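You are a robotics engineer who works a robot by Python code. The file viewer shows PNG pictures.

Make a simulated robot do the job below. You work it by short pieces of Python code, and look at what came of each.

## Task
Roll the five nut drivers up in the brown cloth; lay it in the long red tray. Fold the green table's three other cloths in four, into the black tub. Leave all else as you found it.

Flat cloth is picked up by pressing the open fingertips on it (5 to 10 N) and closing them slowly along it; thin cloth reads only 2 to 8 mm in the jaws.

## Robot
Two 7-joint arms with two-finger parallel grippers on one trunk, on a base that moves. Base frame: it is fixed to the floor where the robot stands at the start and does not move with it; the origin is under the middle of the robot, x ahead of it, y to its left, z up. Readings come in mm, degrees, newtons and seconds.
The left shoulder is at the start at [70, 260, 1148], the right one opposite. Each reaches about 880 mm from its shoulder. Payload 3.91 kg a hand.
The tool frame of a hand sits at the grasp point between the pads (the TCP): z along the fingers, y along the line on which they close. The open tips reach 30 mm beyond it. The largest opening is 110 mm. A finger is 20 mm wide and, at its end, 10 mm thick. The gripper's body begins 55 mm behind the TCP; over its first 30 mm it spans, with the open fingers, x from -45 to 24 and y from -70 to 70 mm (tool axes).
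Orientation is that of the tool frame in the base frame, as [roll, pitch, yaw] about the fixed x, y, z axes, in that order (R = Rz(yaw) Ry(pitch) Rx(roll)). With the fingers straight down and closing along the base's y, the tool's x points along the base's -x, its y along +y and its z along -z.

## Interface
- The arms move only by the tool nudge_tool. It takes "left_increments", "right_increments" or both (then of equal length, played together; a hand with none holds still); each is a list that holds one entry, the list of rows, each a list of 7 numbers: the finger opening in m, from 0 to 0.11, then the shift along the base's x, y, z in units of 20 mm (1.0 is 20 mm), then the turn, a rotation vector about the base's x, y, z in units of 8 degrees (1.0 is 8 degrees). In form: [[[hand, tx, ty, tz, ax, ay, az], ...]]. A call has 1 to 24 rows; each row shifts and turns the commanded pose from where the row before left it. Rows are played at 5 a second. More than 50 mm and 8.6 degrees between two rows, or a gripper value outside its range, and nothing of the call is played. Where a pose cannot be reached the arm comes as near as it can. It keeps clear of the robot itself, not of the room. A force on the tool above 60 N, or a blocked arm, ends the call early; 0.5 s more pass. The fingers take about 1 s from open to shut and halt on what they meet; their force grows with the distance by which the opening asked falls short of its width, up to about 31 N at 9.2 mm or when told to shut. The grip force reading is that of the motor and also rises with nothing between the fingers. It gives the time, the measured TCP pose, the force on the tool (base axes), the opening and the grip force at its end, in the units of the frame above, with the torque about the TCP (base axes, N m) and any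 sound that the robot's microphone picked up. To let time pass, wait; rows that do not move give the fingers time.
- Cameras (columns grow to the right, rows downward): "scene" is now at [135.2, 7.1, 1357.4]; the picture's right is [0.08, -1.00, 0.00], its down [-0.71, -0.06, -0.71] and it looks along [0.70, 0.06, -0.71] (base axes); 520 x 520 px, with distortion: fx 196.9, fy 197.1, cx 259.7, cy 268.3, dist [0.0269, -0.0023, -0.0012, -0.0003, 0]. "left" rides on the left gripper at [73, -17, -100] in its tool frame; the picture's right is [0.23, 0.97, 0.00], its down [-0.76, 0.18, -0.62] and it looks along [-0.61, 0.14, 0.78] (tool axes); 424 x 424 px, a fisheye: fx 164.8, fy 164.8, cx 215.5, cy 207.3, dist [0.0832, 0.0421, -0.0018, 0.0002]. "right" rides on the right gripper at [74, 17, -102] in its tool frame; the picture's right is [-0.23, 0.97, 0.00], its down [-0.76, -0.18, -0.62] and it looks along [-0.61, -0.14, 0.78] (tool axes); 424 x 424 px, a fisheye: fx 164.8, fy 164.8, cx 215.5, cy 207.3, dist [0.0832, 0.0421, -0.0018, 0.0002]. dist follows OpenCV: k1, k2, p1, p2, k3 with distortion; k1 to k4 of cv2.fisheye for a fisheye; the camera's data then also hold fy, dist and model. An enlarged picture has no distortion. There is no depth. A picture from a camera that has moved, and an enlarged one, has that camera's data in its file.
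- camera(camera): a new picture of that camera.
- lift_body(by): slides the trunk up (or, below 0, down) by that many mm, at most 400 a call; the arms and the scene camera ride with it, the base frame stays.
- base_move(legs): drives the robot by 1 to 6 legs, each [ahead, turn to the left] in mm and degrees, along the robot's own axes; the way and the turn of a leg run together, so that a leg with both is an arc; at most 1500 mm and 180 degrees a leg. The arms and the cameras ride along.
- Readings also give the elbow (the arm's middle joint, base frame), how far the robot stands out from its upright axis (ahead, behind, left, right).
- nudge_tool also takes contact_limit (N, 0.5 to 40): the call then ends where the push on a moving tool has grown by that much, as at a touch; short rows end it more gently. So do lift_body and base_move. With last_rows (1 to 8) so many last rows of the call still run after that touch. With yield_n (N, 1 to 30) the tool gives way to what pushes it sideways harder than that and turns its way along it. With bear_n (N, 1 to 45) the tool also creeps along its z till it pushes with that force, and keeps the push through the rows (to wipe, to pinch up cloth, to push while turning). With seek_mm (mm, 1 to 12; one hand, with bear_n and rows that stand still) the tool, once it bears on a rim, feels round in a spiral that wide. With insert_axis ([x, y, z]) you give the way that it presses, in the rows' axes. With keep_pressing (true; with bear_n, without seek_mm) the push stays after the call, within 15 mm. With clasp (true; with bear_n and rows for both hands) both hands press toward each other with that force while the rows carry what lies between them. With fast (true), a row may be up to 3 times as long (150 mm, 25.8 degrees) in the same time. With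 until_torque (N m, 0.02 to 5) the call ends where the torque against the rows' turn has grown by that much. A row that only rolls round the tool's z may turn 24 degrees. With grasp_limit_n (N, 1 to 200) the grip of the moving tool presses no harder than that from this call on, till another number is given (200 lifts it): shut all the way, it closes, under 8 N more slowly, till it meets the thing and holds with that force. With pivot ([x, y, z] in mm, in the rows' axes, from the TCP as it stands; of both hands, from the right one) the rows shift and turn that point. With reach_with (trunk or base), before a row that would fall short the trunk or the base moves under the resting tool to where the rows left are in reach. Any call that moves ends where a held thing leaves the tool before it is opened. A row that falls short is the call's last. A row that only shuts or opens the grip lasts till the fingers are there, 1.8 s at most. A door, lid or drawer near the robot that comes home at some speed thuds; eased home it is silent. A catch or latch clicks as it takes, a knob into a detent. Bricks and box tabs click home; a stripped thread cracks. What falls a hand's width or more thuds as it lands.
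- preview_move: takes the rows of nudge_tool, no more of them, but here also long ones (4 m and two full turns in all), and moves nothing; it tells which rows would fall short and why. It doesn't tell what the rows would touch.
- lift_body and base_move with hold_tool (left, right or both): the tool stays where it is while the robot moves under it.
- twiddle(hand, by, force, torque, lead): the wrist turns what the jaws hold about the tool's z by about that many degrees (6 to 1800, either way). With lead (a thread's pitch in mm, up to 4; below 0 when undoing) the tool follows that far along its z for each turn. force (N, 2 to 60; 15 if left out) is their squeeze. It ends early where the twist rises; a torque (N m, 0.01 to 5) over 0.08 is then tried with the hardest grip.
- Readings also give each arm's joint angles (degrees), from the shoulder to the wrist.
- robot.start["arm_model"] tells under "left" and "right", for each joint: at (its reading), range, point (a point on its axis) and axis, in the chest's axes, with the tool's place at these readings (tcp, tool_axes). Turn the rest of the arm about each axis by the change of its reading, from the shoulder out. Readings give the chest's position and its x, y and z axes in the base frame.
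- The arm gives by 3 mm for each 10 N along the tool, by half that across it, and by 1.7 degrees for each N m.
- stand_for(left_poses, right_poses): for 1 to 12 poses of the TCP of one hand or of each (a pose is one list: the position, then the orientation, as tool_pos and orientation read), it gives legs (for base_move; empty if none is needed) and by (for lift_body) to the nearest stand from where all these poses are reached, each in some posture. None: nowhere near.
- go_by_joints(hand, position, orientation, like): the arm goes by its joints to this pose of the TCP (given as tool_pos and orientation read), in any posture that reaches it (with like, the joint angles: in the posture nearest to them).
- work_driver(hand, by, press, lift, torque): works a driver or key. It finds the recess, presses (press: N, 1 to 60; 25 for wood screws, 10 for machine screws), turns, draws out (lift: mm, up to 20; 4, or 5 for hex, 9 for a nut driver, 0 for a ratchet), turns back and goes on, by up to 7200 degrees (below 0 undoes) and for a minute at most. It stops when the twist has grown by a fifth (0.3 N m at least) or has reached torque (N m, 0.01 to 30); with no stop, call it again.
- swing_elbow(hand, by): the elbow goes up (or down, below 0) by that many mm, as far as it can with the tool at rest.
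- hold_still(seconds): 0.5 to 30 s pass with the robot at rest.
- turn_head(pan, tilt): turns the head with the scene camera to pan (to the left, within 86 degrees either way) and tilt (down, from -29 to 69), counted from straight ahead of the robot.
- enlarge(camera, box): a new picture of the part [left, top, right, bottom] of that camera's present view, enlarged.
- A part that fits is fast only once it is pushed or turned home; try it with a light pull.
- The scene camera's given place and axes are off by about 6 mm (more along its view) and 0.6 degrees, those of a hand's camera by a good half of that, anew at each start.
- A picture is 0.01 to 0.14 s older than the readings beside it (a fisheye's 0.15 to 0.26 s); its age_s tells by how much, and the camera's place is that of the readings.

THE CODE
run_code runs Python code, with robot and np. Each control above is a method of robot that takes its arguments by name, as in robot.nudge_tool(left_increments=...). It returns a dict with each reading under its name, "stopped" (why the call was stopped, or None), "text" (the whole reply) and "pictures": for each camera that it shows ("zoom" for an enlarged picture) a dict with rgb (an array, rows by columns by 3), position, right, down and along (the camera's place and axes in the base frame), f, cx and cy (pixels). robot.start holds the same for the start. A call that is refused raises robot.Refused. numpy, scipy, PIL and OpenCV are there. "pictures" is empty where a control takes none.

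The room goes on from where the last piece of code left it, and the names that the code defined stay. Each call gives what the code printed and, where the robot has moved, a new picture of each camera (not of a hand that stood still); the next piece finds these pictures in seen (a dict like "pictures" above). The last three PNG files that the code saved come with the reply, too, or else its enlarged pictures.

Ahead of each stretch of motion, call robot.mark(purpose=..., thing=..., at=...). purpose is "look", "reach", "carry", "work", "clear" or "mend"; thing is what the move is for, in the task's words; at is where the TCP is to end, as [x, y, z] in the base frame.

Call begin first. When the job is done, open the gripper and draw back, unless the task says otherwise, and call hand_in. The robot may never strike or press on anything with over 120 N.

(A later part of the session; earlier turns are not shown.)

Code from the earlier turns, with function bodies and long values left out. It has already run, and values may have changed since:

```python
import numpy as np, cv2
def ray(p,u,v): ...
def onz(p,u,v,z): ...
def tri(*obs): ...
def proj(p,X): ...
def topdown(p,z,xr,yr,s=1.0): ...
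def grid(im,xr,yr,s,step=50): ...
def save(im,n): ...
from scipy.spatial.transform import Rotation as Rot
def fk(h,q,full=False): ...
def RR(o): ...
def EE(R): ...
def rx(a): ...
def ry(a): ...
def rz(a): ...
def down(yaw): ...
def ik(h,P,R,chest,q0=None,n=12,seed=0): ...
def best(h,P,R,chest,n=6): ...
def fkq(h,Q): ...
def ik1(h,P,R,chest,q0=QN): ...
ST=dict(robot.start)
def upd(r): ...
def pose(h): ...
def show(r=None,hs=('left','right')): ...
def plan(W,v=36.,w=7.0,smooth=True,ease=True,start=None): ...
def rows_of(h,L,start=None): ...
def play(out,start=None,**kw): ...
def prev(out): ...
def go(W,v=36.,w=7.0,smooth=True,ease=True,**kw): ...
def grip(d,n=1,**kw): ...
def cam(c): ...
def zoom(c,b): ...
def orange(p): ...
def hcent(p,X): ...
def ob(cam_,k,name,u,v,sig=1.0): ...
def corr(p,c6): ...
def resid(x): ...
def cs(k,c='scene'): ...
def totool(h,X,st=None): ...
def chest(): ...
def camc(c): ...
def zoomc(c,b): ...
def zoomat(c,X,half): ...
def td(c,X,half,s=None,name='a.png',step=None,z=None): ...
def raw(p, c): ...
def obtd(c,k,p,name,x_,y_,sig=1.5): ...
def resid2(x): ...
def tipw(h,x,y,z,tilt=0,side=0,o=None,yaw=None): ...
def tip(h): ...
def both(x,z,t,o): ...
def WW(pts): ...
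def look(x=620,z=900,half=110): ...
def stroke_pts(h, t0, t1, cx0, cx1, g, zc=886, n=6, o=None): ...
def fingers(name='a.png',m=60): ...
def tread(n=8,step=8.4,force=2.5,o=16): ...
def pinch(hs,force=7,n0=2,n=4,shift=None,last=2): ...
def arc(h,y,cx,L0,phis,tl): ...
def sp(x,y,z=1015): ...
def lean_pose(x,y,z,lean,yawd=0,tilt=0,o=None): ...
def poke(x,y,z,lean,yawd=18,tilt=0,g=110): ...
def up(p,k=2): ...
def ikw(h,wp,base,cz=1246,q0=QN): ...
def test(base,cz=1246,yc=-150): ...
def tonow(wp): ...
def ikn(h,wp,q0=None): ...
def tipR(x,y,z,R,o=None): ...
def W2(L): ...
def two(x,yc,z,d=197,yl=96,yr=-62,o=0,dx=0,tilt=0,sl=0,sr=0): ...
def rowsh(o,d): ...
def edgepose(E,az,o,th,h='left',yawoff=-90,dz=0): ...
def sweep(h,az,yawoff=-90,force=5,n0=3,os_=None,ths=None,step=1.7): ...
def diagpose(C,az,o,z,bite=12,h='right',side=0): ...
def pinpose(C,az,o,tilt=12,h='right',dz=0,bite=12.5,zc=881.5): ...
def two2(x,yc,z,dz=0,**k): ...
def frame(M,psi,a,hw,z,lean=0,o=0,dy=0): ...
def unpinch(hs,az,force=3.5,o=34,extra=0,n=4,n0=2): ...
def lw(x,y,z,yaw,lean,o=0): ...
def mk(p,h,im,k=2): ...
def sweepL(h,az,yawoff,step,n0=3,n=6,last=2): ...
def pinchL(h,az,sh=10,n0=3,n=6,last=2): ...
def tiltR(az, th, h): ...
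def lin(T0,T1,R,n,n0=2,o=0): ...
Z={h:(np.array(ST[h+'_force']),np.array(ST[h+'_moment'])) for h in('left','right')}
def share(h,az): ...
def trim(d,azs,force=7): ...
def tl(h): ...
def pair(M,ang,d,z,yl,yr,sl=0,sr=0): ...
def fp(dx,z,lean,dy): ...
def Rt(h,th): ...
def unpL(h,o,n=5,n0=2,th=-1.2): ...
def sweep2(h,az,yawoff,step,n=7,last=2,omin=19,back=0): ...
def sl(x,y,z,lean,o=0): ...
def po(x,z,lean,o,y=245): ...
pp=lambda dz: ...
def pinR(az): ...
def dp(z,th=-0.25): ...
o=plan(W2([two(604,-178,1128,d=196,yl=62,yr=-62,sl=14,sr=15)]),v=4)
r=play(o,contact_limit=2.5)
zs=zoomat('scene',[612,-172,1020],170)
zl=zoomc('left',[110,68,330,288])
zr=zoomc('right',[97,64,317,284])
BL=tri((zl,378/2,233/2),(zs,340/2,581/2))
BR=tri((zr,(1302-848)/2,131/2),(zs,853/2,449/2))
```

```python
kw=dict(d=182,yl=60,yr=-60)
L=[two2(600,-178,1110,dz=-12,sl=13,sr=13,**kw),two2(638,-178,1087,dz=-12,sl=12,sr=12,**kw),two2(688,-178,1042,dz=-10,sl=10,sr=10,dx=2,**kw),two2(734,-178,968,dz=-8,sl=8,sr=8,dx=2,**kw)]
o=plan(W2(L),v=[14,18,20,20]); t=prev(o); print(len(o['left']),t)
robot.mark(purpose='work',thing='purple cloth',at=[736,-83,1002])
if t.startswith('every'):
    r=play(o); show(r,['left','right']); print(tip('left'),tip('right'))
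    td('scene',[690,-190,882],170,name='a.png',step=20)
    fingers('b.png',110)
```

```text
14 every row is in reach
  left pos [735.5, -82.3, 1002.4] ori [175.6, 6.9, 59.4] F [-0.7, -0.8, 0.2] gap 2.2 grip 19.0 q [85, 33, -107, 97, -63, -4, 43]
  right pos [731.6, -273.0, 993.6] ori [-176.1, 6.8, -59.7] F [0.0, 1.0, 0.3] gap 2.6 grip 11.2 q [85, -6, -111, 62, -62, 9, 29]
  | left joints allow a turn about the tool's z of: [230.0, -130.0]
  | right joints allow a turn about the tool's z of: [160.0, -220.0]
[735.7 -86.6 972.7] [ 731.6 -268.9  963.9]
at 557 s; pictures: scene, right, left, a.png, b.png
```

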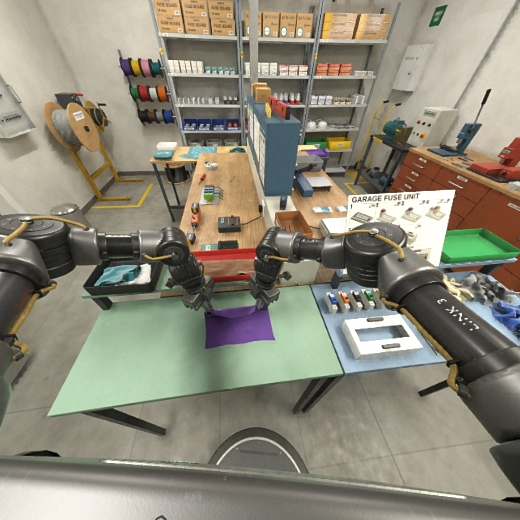

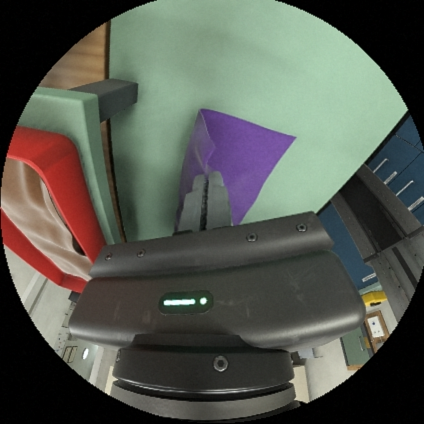

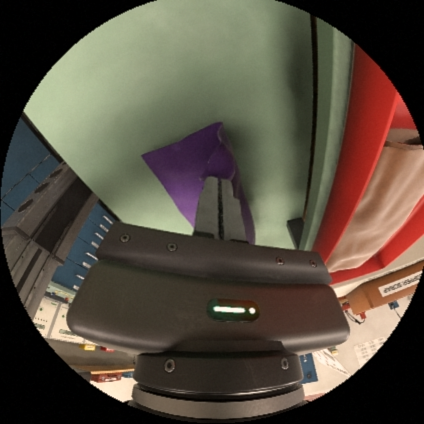

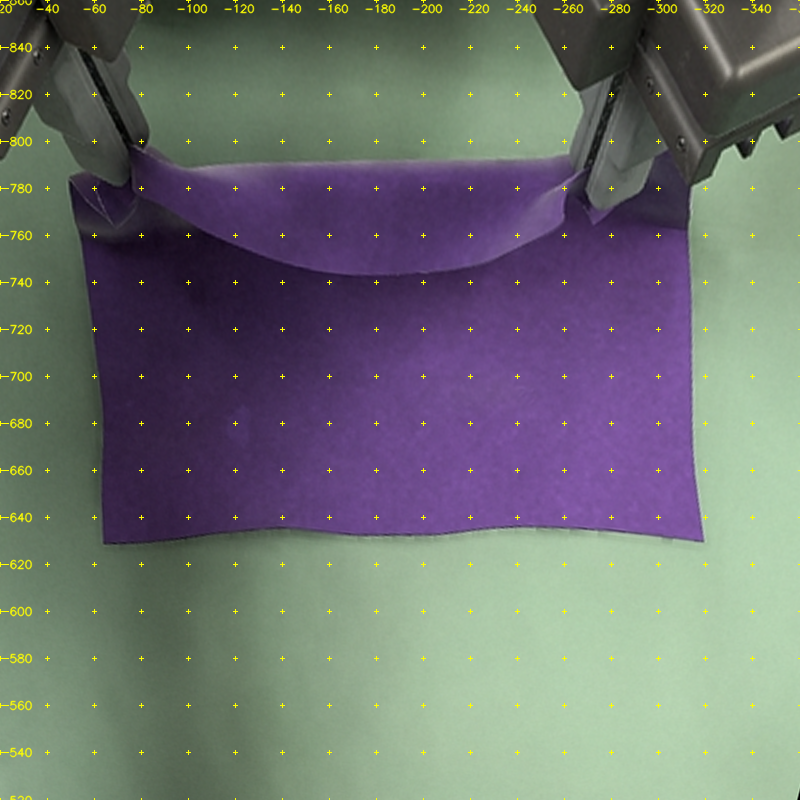

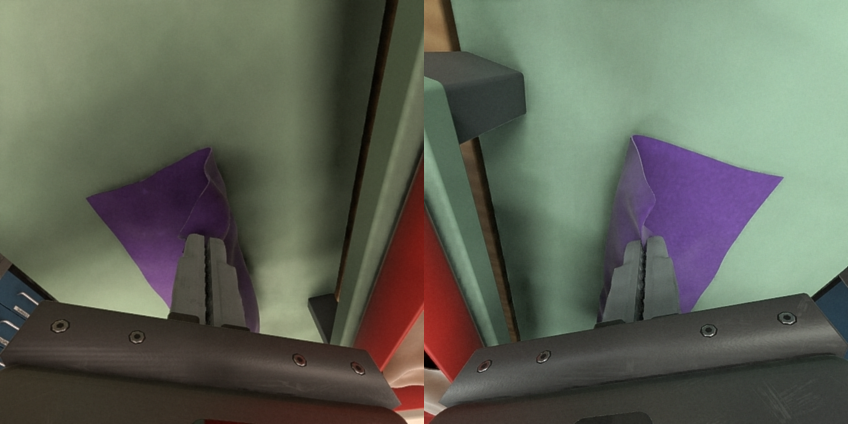

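```python
def fp(dx,z,lean,dy,dz=0):
    l=tipR(657+dx+dz,-90.5,z+dz,rx(-lean)@down(45+dy),0); r_=tipR(670+dx,-272,z,rx(lean)@down(-45-dy),0); return (l,r_)
L=[fp(38,952,6,9,8),fp(13,925,3,4,3),fp(1,896,0,0)]
o=plan(W2(L),v=[18,16,12]); t=prev(o); print(len(o['left']),t)
robot.mark(purpose='work',thing='purple cloth',at=[657,-90,926])
r=play(o); show(r,['left','right']); print(tip('left'),tip('right'))
td('scene',[690,-188,884],150,name='a.png',step=20)
td('left',[680,-95,882],70,name='b.png',step=10)
td('right',[680,-280,882],70,name='c.png',step=10)
```

```text
9 every row is in reach
  left pos [657.7, -90.8, 926.3] ori [179.9, -0.2, 45.2] F [-0.6, -2.5, 0.4] gap 2.2 grip 19.4 q [78, 26, -113, 102, -63, -16, 41]
  right pos [670.9, -271.7, 926.4] ori [180.0, 0.0, -44.8] F [0.3, 2.6, 0.0] gap 2.6 grip 11.5 q [81, -8, -119, 70, -60, 0, 24]
  | left joints allow a turn about the tool's z of: [220.0, -130.0]
  | right joints allow a turn about the tool's z of: [160.0, -210.0]
[657.8 -90.8 896.3] [ 670.9 -271.7  896.4]
at 559 s; pictures: scene, right, left, a.png, b.png, c.png
```

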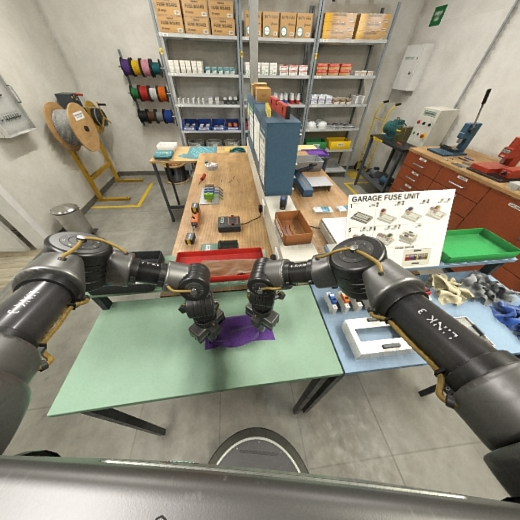

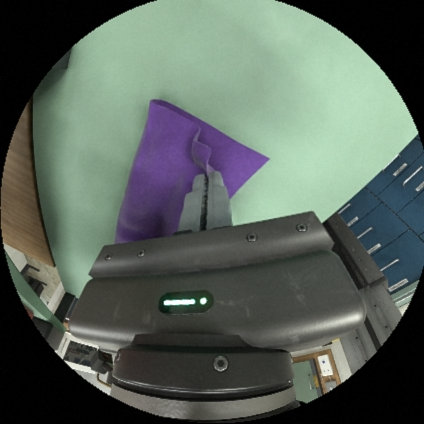

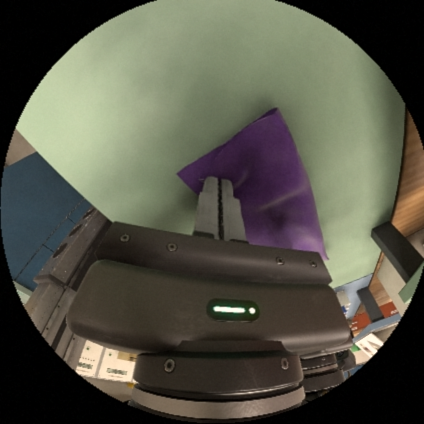

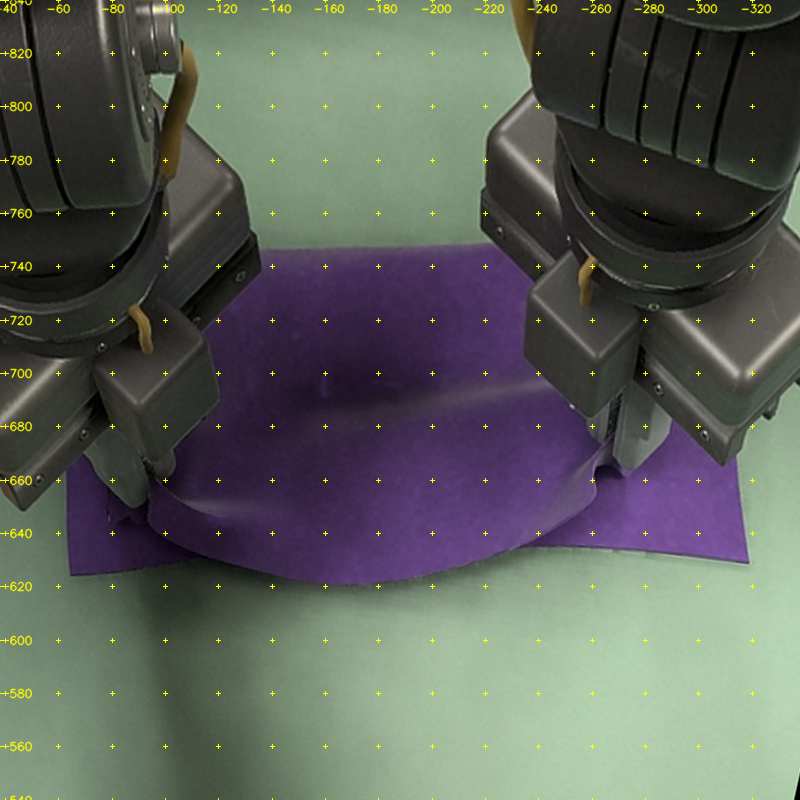

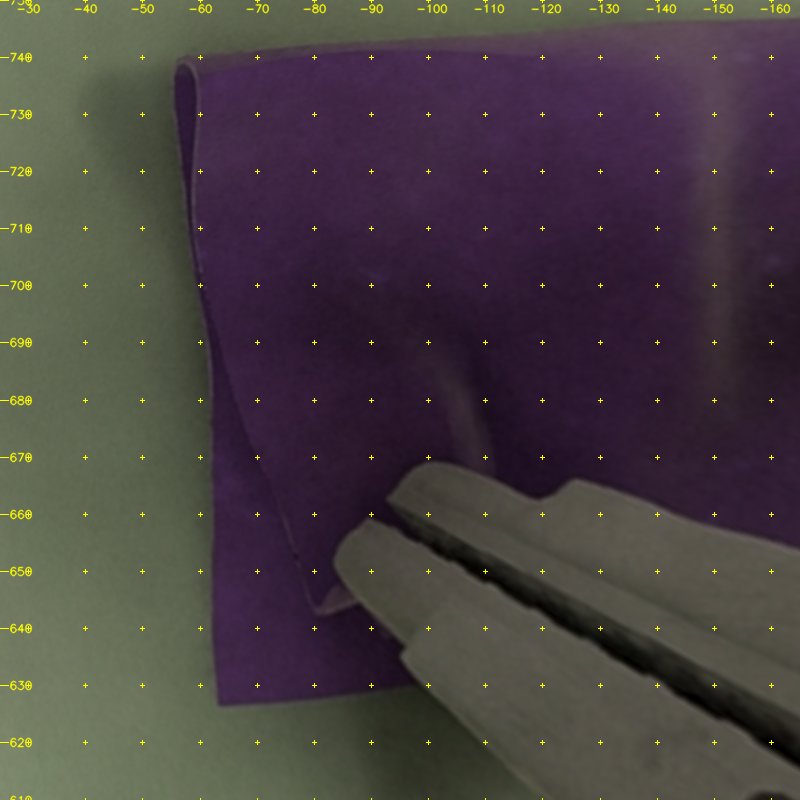

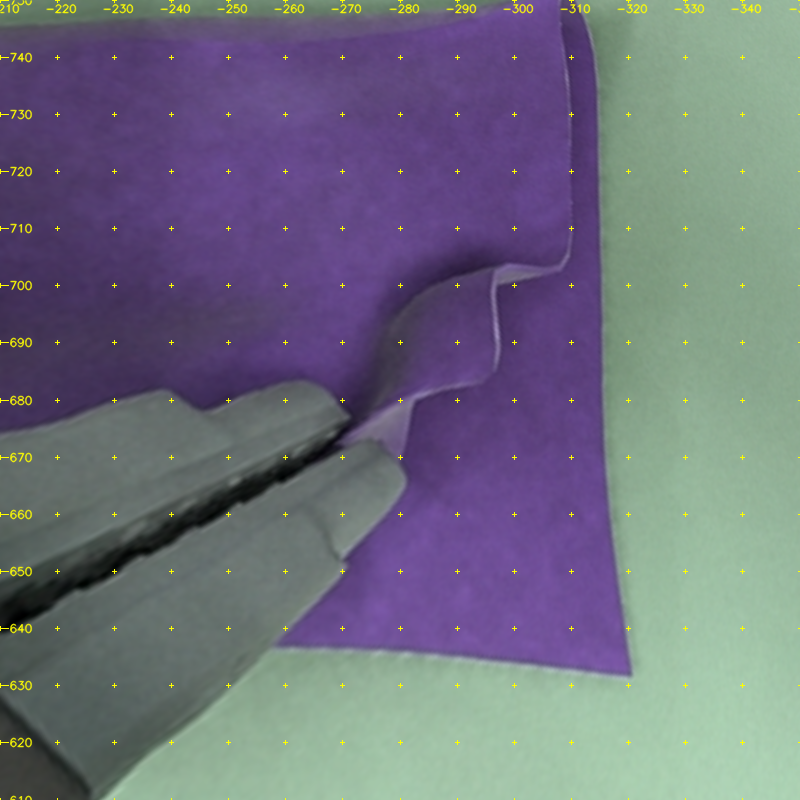

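```python
AZ={'left':-45,'right':45}
def rel(h,P,o):
    u=rz(AZ[h])@np.array([1.,0,0]); R=tiltR(AZ[h],0,h); P=np.array(P,float)
    return [tipR(*P,R,0),tipR(*(P-u*o/2+[0,0,-2]),R,o),tipR(*(P-u*(o/2+3)+[0,0,26]),R,o)]
o=plan({'left':rel('left',(661,-90.5,893),32),'right':rel('right',(674.5,-271.5,893),50)},v=[5,5,14],smooth=False); t=prev(o); print(len(o['left']),t)
robot.mark(purpose='clear',thing='purple cloth',at=[648,-77,949])
r=play(o); show(r,['left','right']); print(tip('left'),tip('right'))
td('scene',[690,-188,884],150,name='a.png',step=20)
td('left',[680,-95,882],70,name='b.png',step=10)
td('right',[680,-280,882],70,name='c.png',step=10)
```

```text
10 every row is in reach
  left pos [648.3, -76.5, 948.3] ori [-179.8, 0.2, 45.2] F [-0.8, 0.0, 0.3] gap 31.4 grip 0.1 q [80, 29, -112, 108, -66, -16, 44]
  right pos [655.4, -292.2, 948.5] ori [-180.0, 0.0, -45.2] F [0.4, 0.4, 0.0] gap 50.9 grip 0.1 q [83, -3, -117, 80, -62, -1, 28]
  | left joints allow a turn about the tool's z of: [220.0, -130.0]
  | right joints allow a turn about the tool's z of: [150.0, -220.0]
[648.2 -76.5 918.3] [ 655.4 -292.2  918.5]
at 562 s; pictures: scene, right, left, a.png, b.png, c.png
```

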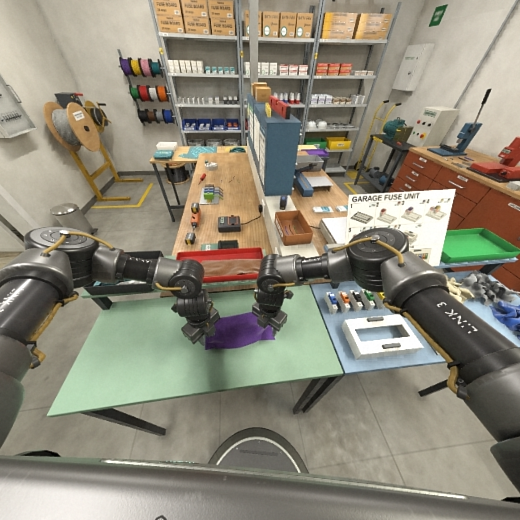

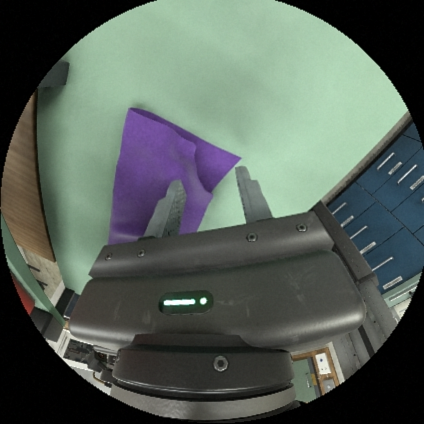

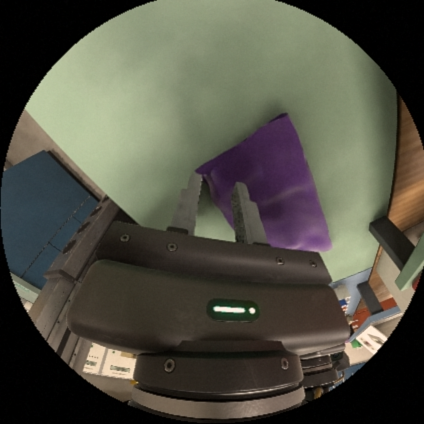

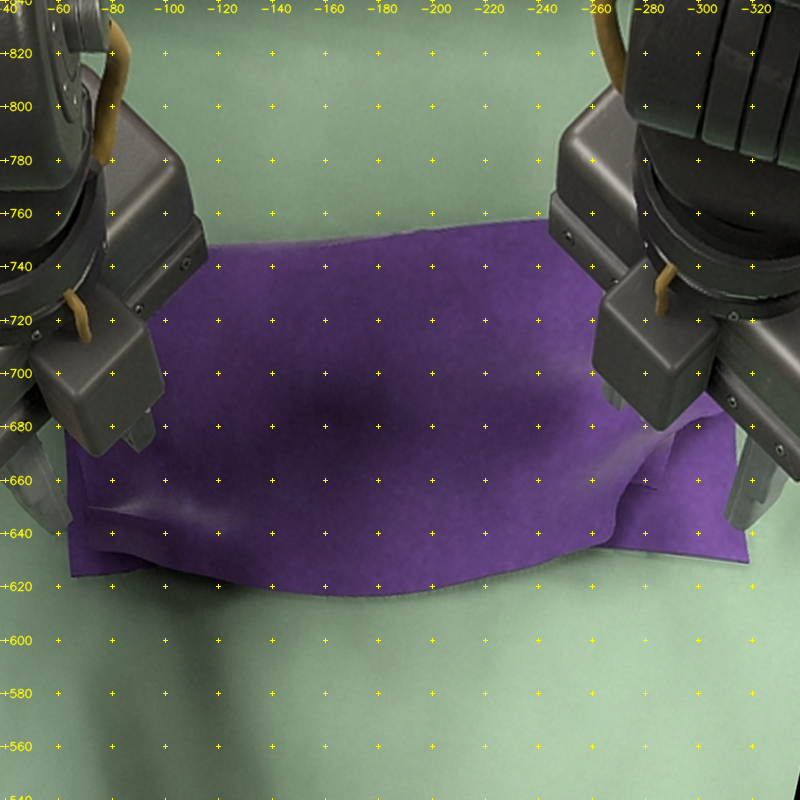

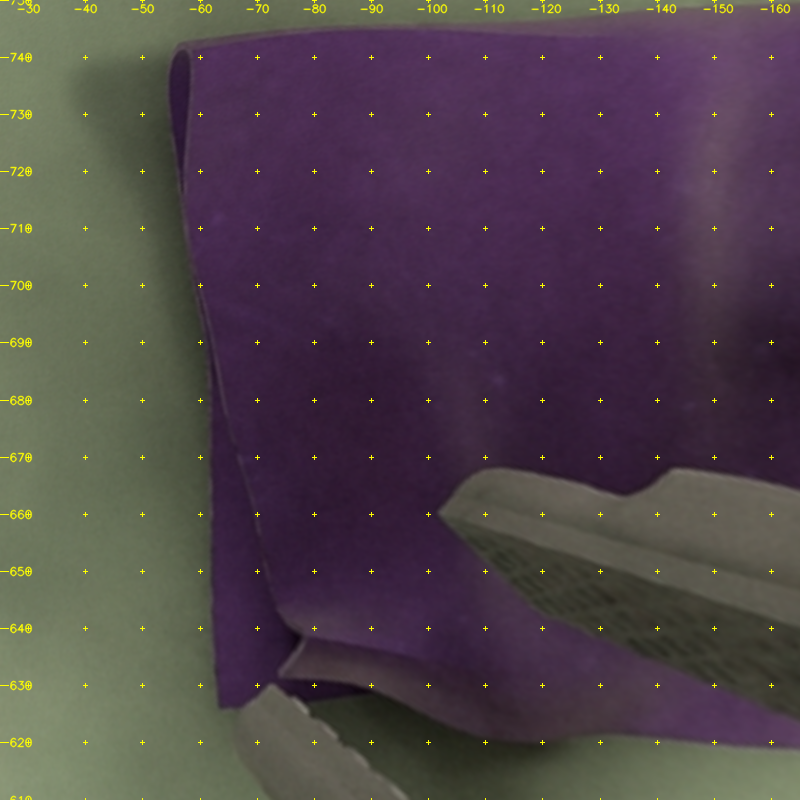

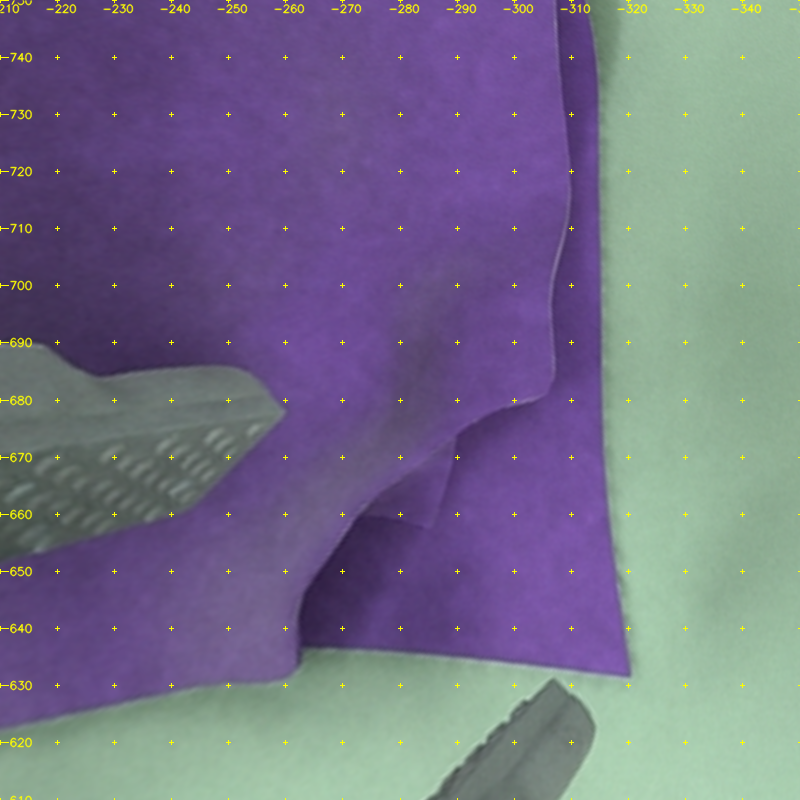

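```python
azr=46; AZ['right']=azr; CR=np.array([658,-285.5]); u=rz(azr)@np.array([1.,0,0])
def dp(z,b,o=28,th=-0.1): return tipR(*(np.array([CR[0],CR[1],z])+u*(b+o/2)),tiltR(azr,th,'right'),o)
o=plan({'right':[dp(900,6),dp(890,8),dp(884.5,10.5)]},v=[14,8,6],smooth=False); print(len(o['right']),prev(o))
robot.mark(purpose='mend',thing='purple cloth',at=[float(a) for a in o['right'][-1][0]])
r=play(o); show(r,['right'])
Z['right']=(np.array(ST['right_force']),np.array(ST['right_moment']))
r=grip({'right':28},n=3,bear_n=7,keep_pressing=True); show(r,['right'])
print(share('right',azr),tl('right'),tip('right'))
zr=zoomc('right',[155,125,265,235]); save(mk(zr,'right',up(zr,2)),'a.png')
```

```text
6 every row is in reach
  right pos [674.9, -267.2, 914.6] ori [179.7, 0.0, -43.9] F [-0.1, 0.4, 1.2] gap 27.6 grip 0.5 q [79, -10, -120, 66, -60, 1, 22]
  | right joints allow a turn about the tool's z of: [170.0, -210.0]
  right pos [674.9, -267.2, 913.1] ori [179.7, 0.0, -44.0] F [-0.5, 0.2, 5.8] gap 27.6 grip 0.5 q [79, -10, -120, 65, -60, 1, 21]
  | right joints allow a turn about the tool's z of: [170.0, -210.0]
(-23.2, array([-0.4, -0.2,  4.6])) -0.3 [ 674.8 -267.3  883.1]
at 564 s; pictures: scene, right, a.png
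```

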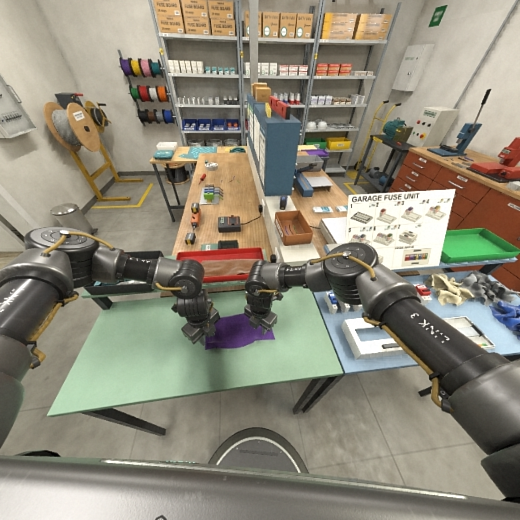

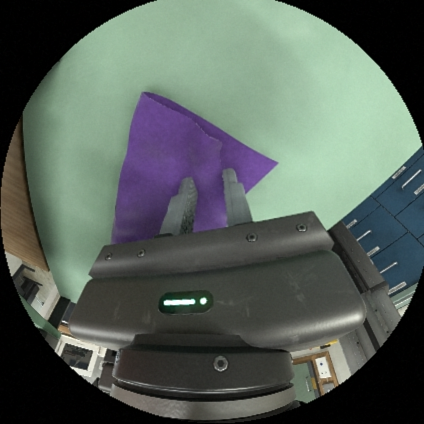

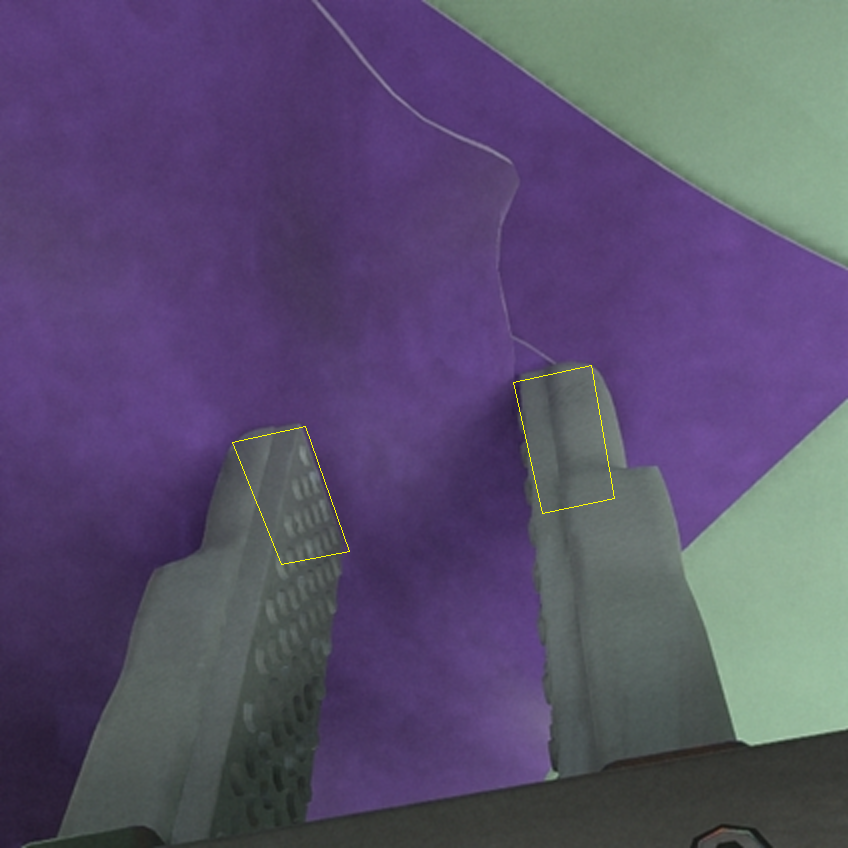

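```python
def openL(h,seq):
    p,R=pose(h); o0=ST[h+'_finger_gap']; T=tip(h); az=AZ[h]; u=rz(az)@np.array([1.,0,0]); w=rz(az)@np.array([0,1.,0])
    c=R[:,1]*np.sign(R[:,1]@u); th0=np.degrees(np.arcsin(c[2])); E=T+o0/2*c; L=[]
    for o,th in seq:
        R2=Rot.from_rotvec(-np.radians(th-th0)*w).as_matrix()@R; c2=R2[:,1]*np.sign(R2[:,1]@u); L.append(tipR(*(E-o/2*c2),R2,o))
    return L
r=play({'right':openL('right',[(28,-1.9),(28,-1.9),(33,-1.6),(33,-0.25),(33,-0.25)])},bear_n=7,keep_pressing=True); show(r,['right'])
Z['right']=(np.array([0.35,0.25,0.2]),Z['right'][1])
print(share('right',azr),tl('right'),tip('right'),ST['right_moment'],Z['right'])
zr=zoomc('right',[155,125,265,235]); save(mk(zr,'right',up(zr,2)),'a.png')
```

```text
right pos [673.3, -268.4, 913.0] ori [179.8, -0.1, -44.0] F [1.7, 1.7, 8.4] gap 32.4 grip 0.1 q [79, -10, -119, 66, -60, 0, 22]
  | right joints allow a turn about the tool's z of: [170.0, -210.0]
(-17.4, array([1.4, 1.4, 8.2])) -0.2 [ 673.3 -268.5  883. ] [-0.06, 0.13, -0.02] (array([0.3, 0.2, 0.2]), array([-0.1,  0. , -0. ]))
at 565 s; pictures: scene, right, a.png
```

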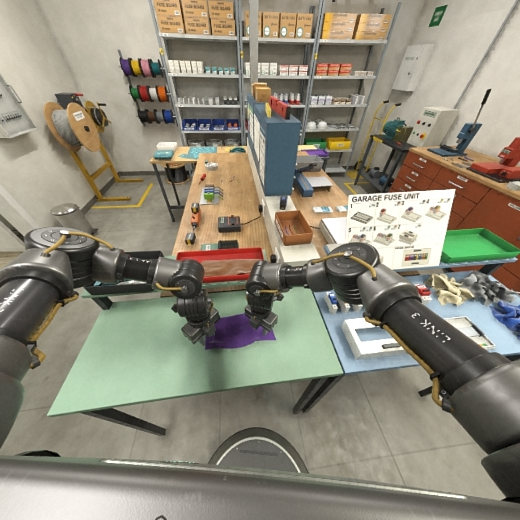

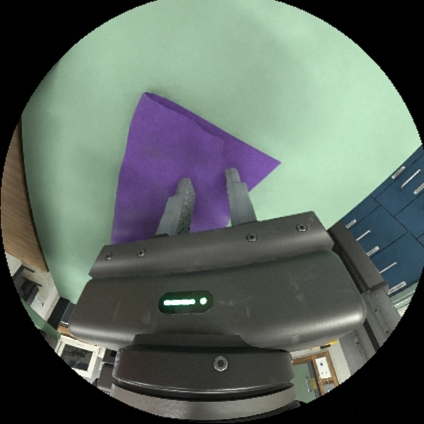

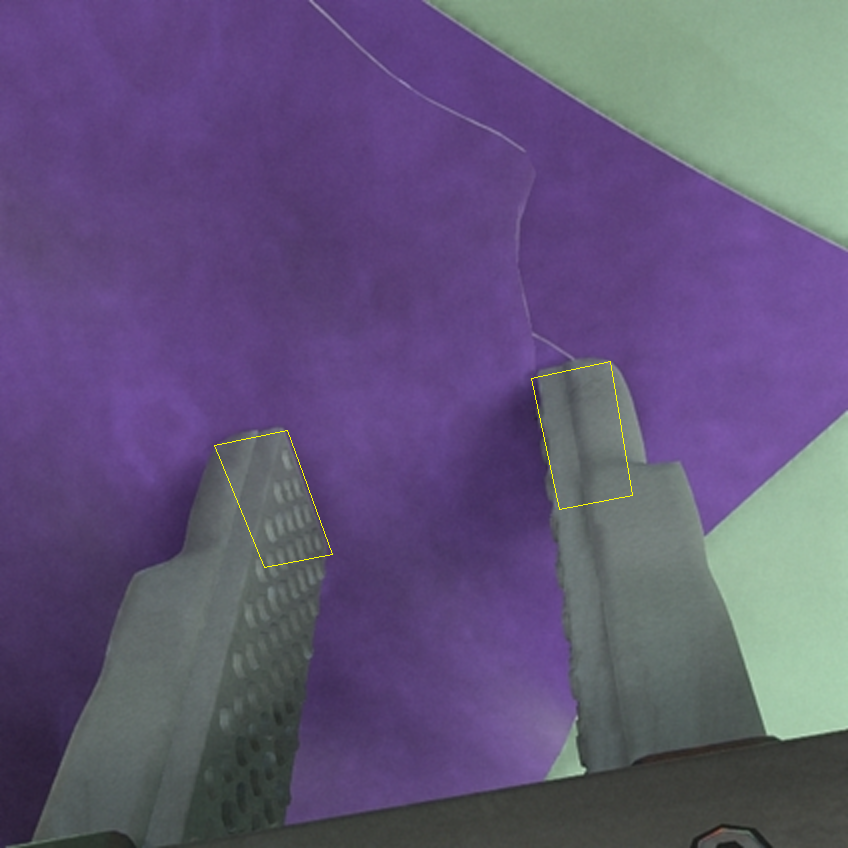

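```python
T=tip('right'); R=pose('right')[1]; u=rz(azr)@np.array([1.,0,0])
L=[tipR(*(T+[0,0,6]),R,33),tipR(*(T+[0,0,6]-u*4.5),R,33),tipR(*(T+[0,0,3]-u*4.5),R,33)]
r=play({'right':L}); show(r,['right'])
r=grip({'right':33},n=3,bear_n=7,keep_pressing=True); show(r,['right'])
print(share('right',azr),tl('right'),tip('right'))
zr=zoomc('right',[155,125,265,235]); save(mk(zr,'right',up(zr,2)),'a.png')
```

```text
right pos [670.2, -272.7, 913.1] ori [179.8, 0.0, -44.0] F [0.5, 0.4, 0.0] gap 32.9 grip 0.1 q [79, -9, -119, 68, -60, 0, 22]
  | right joints allow a turn about the tool's z of: [160.0, -210.0]
  right pos [669.9, -272.8, 912.1] ori [179.9, -0.2, -44.0] F [1.2, -0.1, 7.7] gap 32.6 grip 0.1 q [79, -9, -119, 67, -60, 0, 22]
  | right joints allow a turn about the tool's z of: [170.0, -210.0]
(-7.0, array([ 0.8, -0.4,  7.5])) -0.1 [ 669.9 -272.9  882.1]
at 567 s; pictures: scene, right, a.png
```

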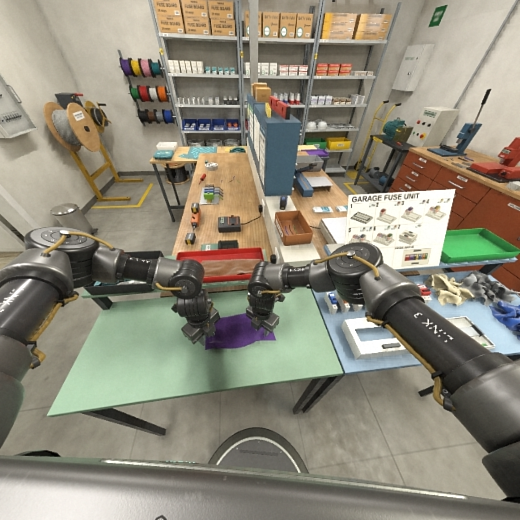

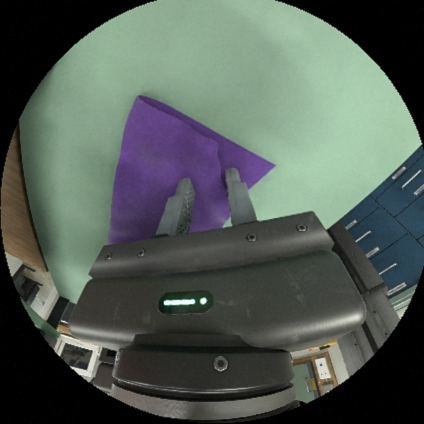

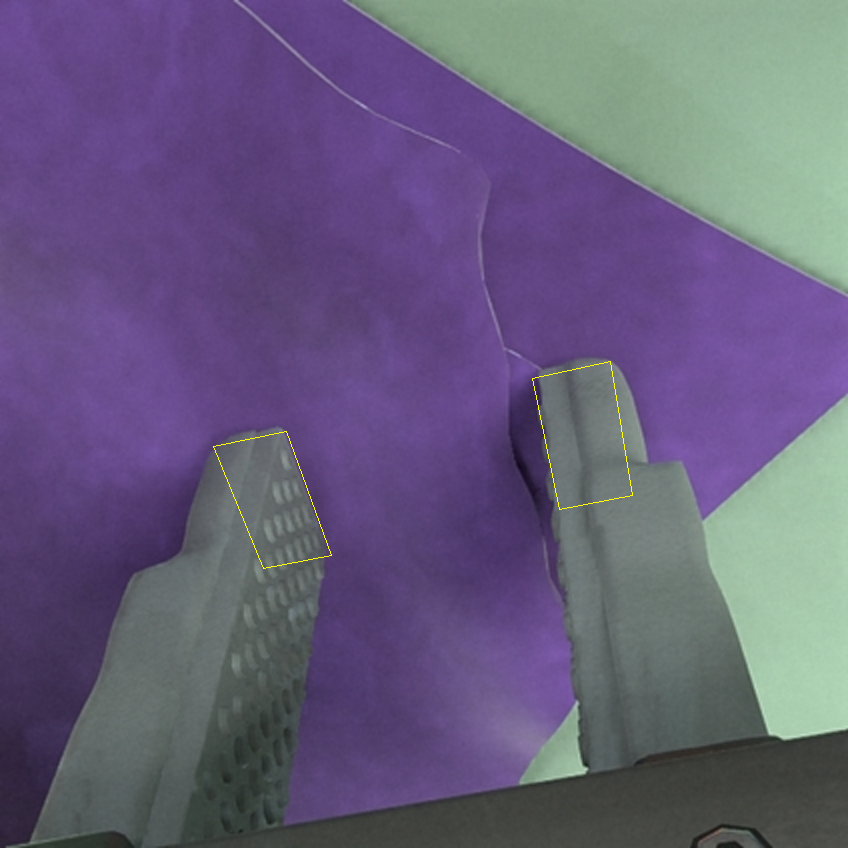

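```python
seq=[(33,-0.3)]+[(33+38*(i+1)/7,-0.3) for i in range(7)]+[(71,-0.3)]
r=play({'right':openL('right',seq)},bear_n=6); show(r,['right'])
td('right',[670,-285,882],60,name='a.png',step=10)
td('scene',[690,-188,884],150,name='b.png',step=20)
```

```text
right pos [657.1, -285.3, 912.3] ori [179.7, 0.0, -44.1] F [1.2, 1.3, 4.8] gap 70.3 grip 0.1 q [79, -6, -119, 73, -60, -2, 24]
  | right joints allow a turn about the tool's z of: [160.0, -210.0]
at 569 s; pictures: scene, right, a.png, b.png
```

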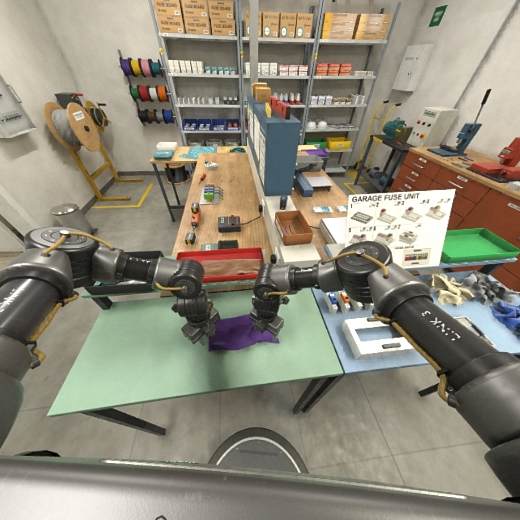

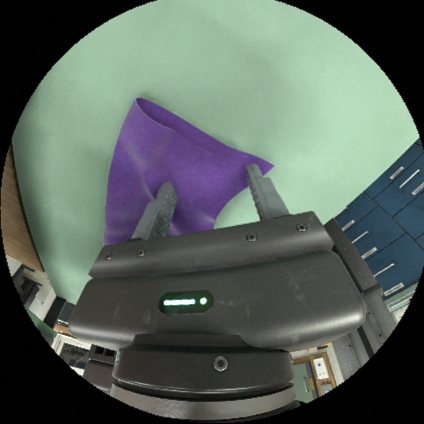

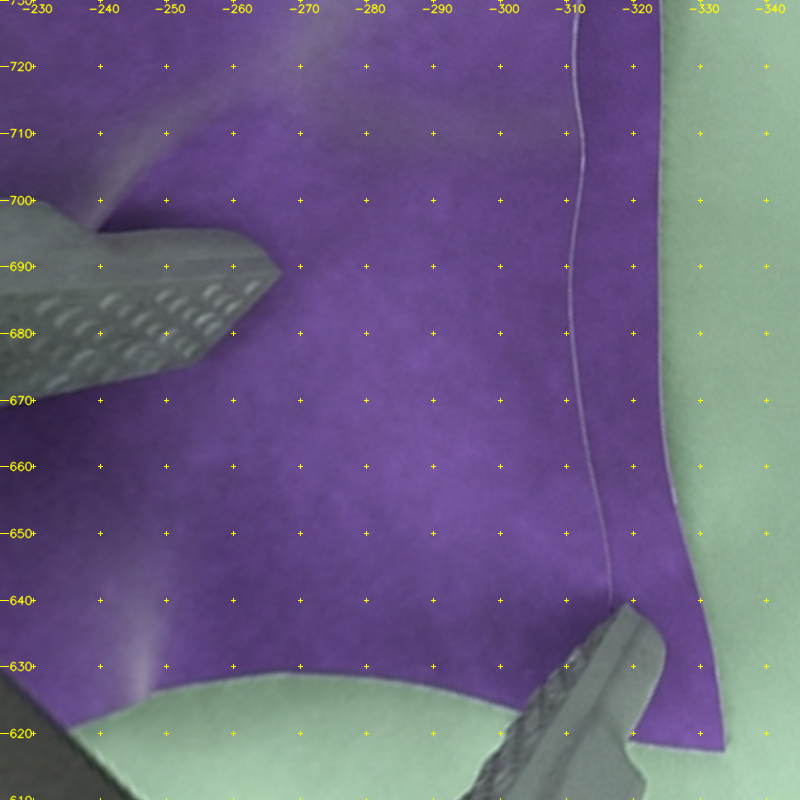

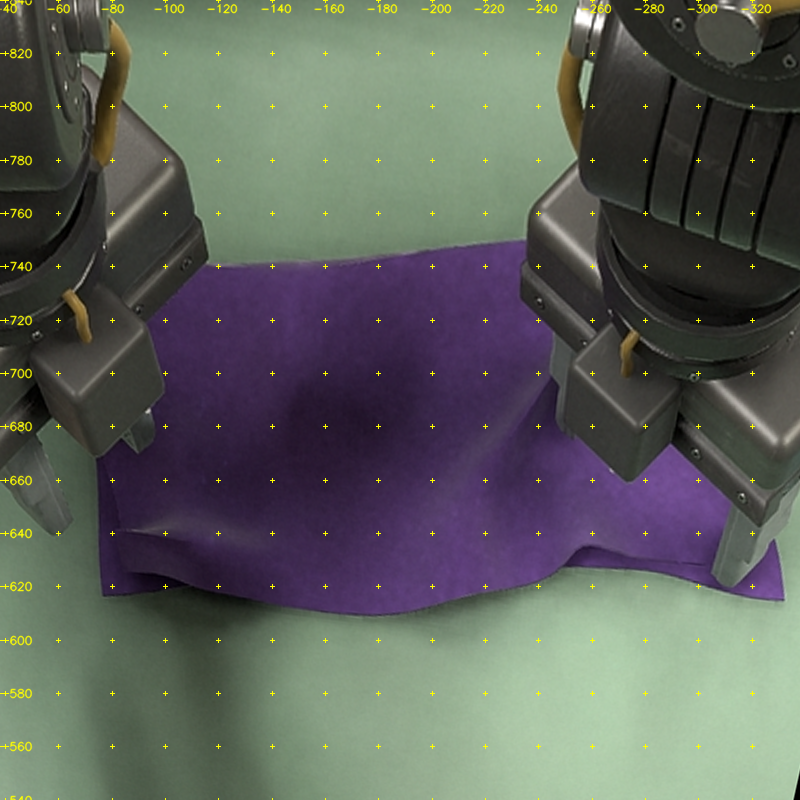

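```python
Tr=tip('right'); Rr=pose('right')[1]
E=np.array([686,-284,882.0])
WR=[tipR(*(Tr+[0,0,22]),Rr,71),tipR(610,-400,990,down(-52),71),tipR(570,-500,1040,down(-60),71),tipR(560,-510,1050,down(-60),71)]
Tl=tip('left')
WL=[tipR(*(Tl+[2,-6,6]),pose('left')[1],34),tipR(668,-170,940,down(24),42),edgepose(E,90,44,1.6,dz=45),edgepose(E,90,44,1.6,dz=26)]
o=plan({'left':WL,'right':WR},v=[14,36,36,16]); t=prev(o); print(len(o['left']),t)
robot.mark(purpose='reach',thing='purple cloth',at=[686,-306,912])
if t.startswith('every'):
    r=play(o); show(r,['left','right'])
    td('left',[690,-295,882],70,name='a.png',step=10)
    td('scene',[690,-198,884],150,name='b.png',step=20)
```

```text
12 every row is in reach
  left pos [685.9, -306.5, 937.7] ori [-178.1, 0.1, -0.2] F [-0.9, 0.1, 0.7] gap 42.5 grip 0.0 q [81, -9, -117, 64, -64, 3, -2]
  right pos [559.4, -510.9, 1077.7] ori [179.9, -0.2, -59.7] F [0.5, 0.4, -0.1] gap 70.8 grip 0.0 q [99, 35, -112, 122, -71, -2, 44]
  | left joints allow a turn about the tool's z of: [190.0, -190.0]
  | right joints allow a turn about the tool's z of: [120.0, -210.0]
at 572 s; pictures: scene, right, left, a.png, b.png
```

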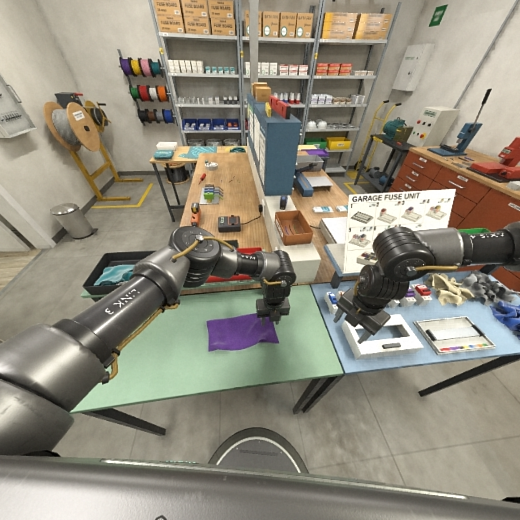

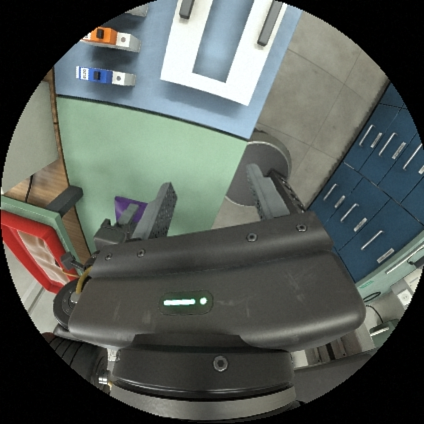

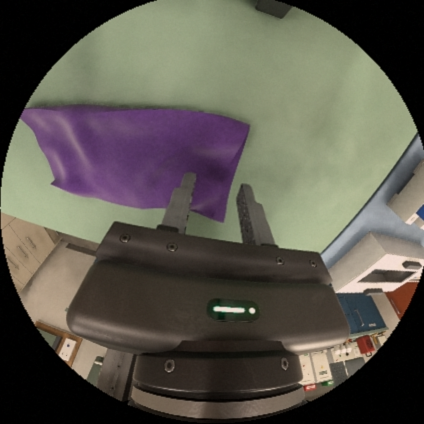

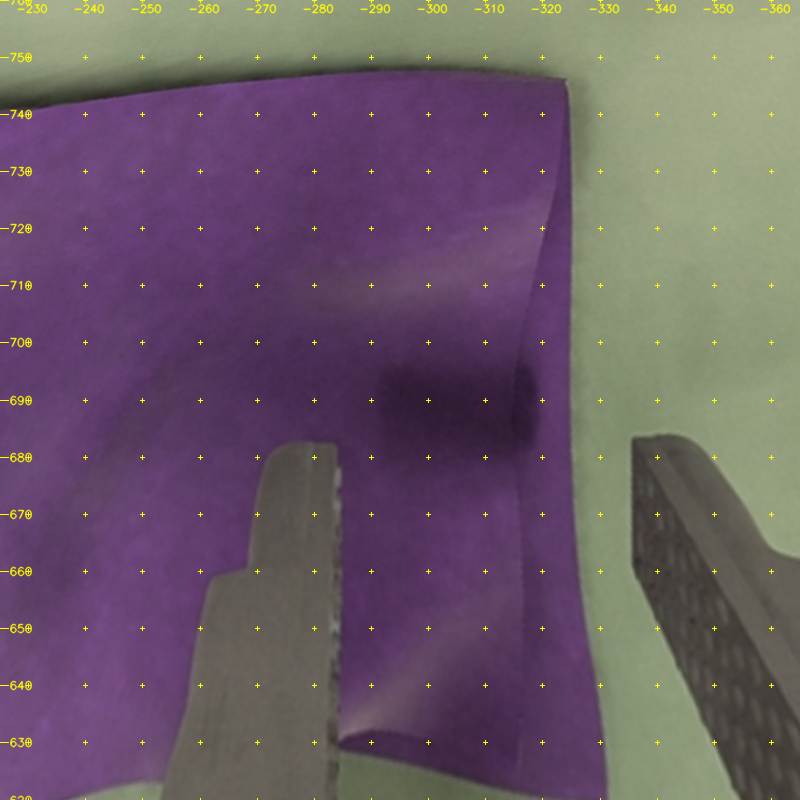

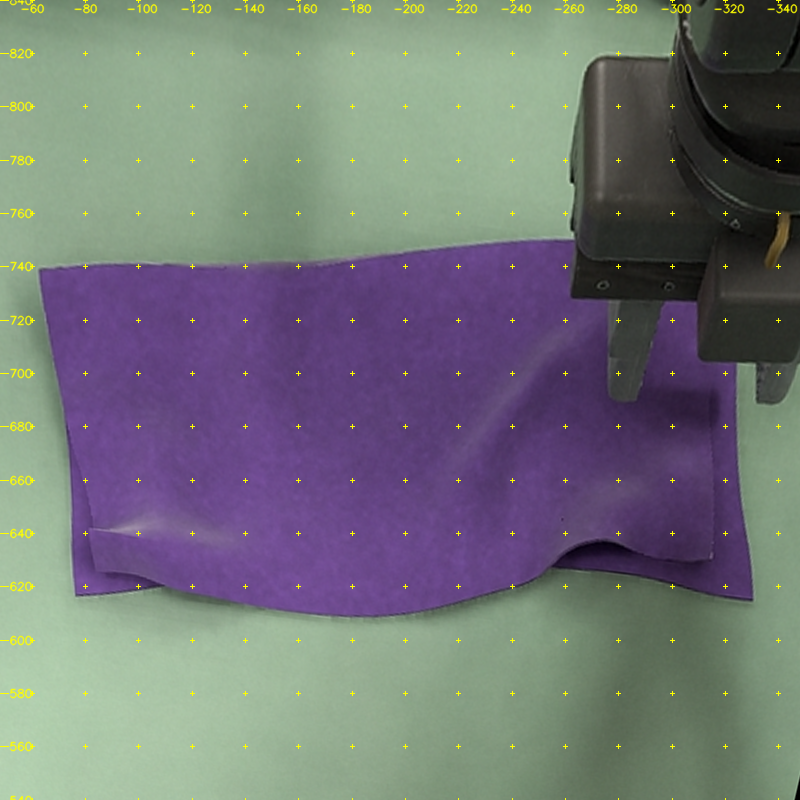

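```python
AZ['left']=90; E=np.array([683,-290.5,882.0]); th=2.05
o=plan({'left':[edgepose(E,90,38,th,dz=10),edgepose(E,90,38,th,dz=2.2)]},v=[12,6]); r=play(o); show(r,['left'])
Z['left']=(np.array(ST['left_force']),np.array(ST['left_moment']))
r=grip({'left':38},n=3,bear_n=8,keep_pressing=True); show(r,['left'])
print(share('left',90),tl('left'),tip('left'))
zl=zoomc('left',[160,120,280,240]); save(mk(zl,'left',up(zl,2)),'a.png')
```

```text
left pos [682.8, -311.0, 913.3] ori [-178.1, -0.4, -0.1] F [-0.8, 0.1, 0.7] gap 38.4 grip 0.0 q [78, -10, -119, 61, -62, 2, -3]
  | left joints allow a turn about the tool's z of: [190.0, -190.0]
  left pos [682.8, -311.4, 911.4] ori [-178.0, -0.5, -0.1] F [-0.8, 0.8, 7.6] gap 38.6 grip 0.0 q [78, -11, -119, 60, -62, 2, -3]
  | left joints allow a turn about the tool's z of: [180.0, -200.0]
(20.1, array([0. , 0.7, 6.9])) 2.0 [ 683.1 -310.4  881.4]
at 574 s; pictures: scene, left, a.png
```

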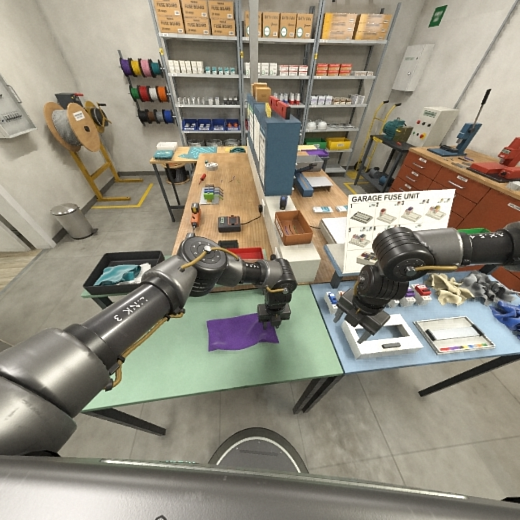

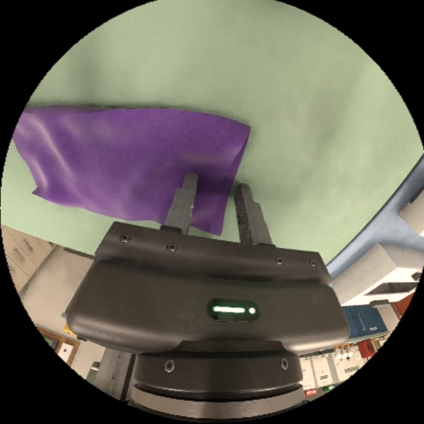

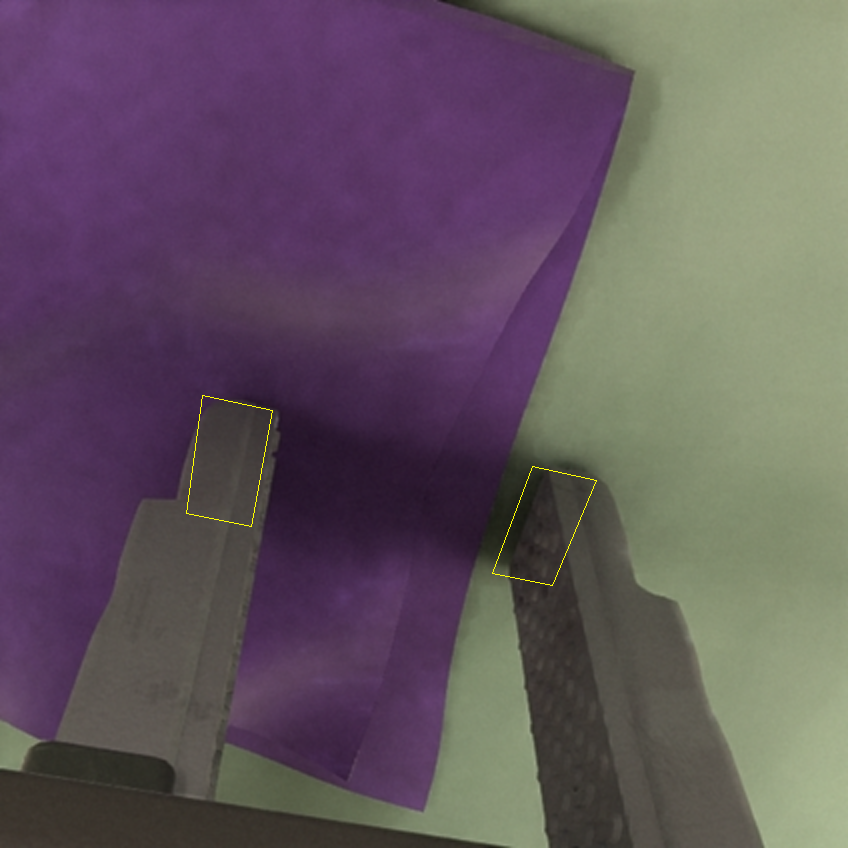

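```python
r=trim({'left':0.5},AZ,force=8)
print(share('left',90),tl('left'),tip('left'))
```

```text
(4.4, array([-0.3,  1.2,  7.7])) 2.2 [ 683.1 -310.3  881.3]
at 575 s; pictures: scene
```

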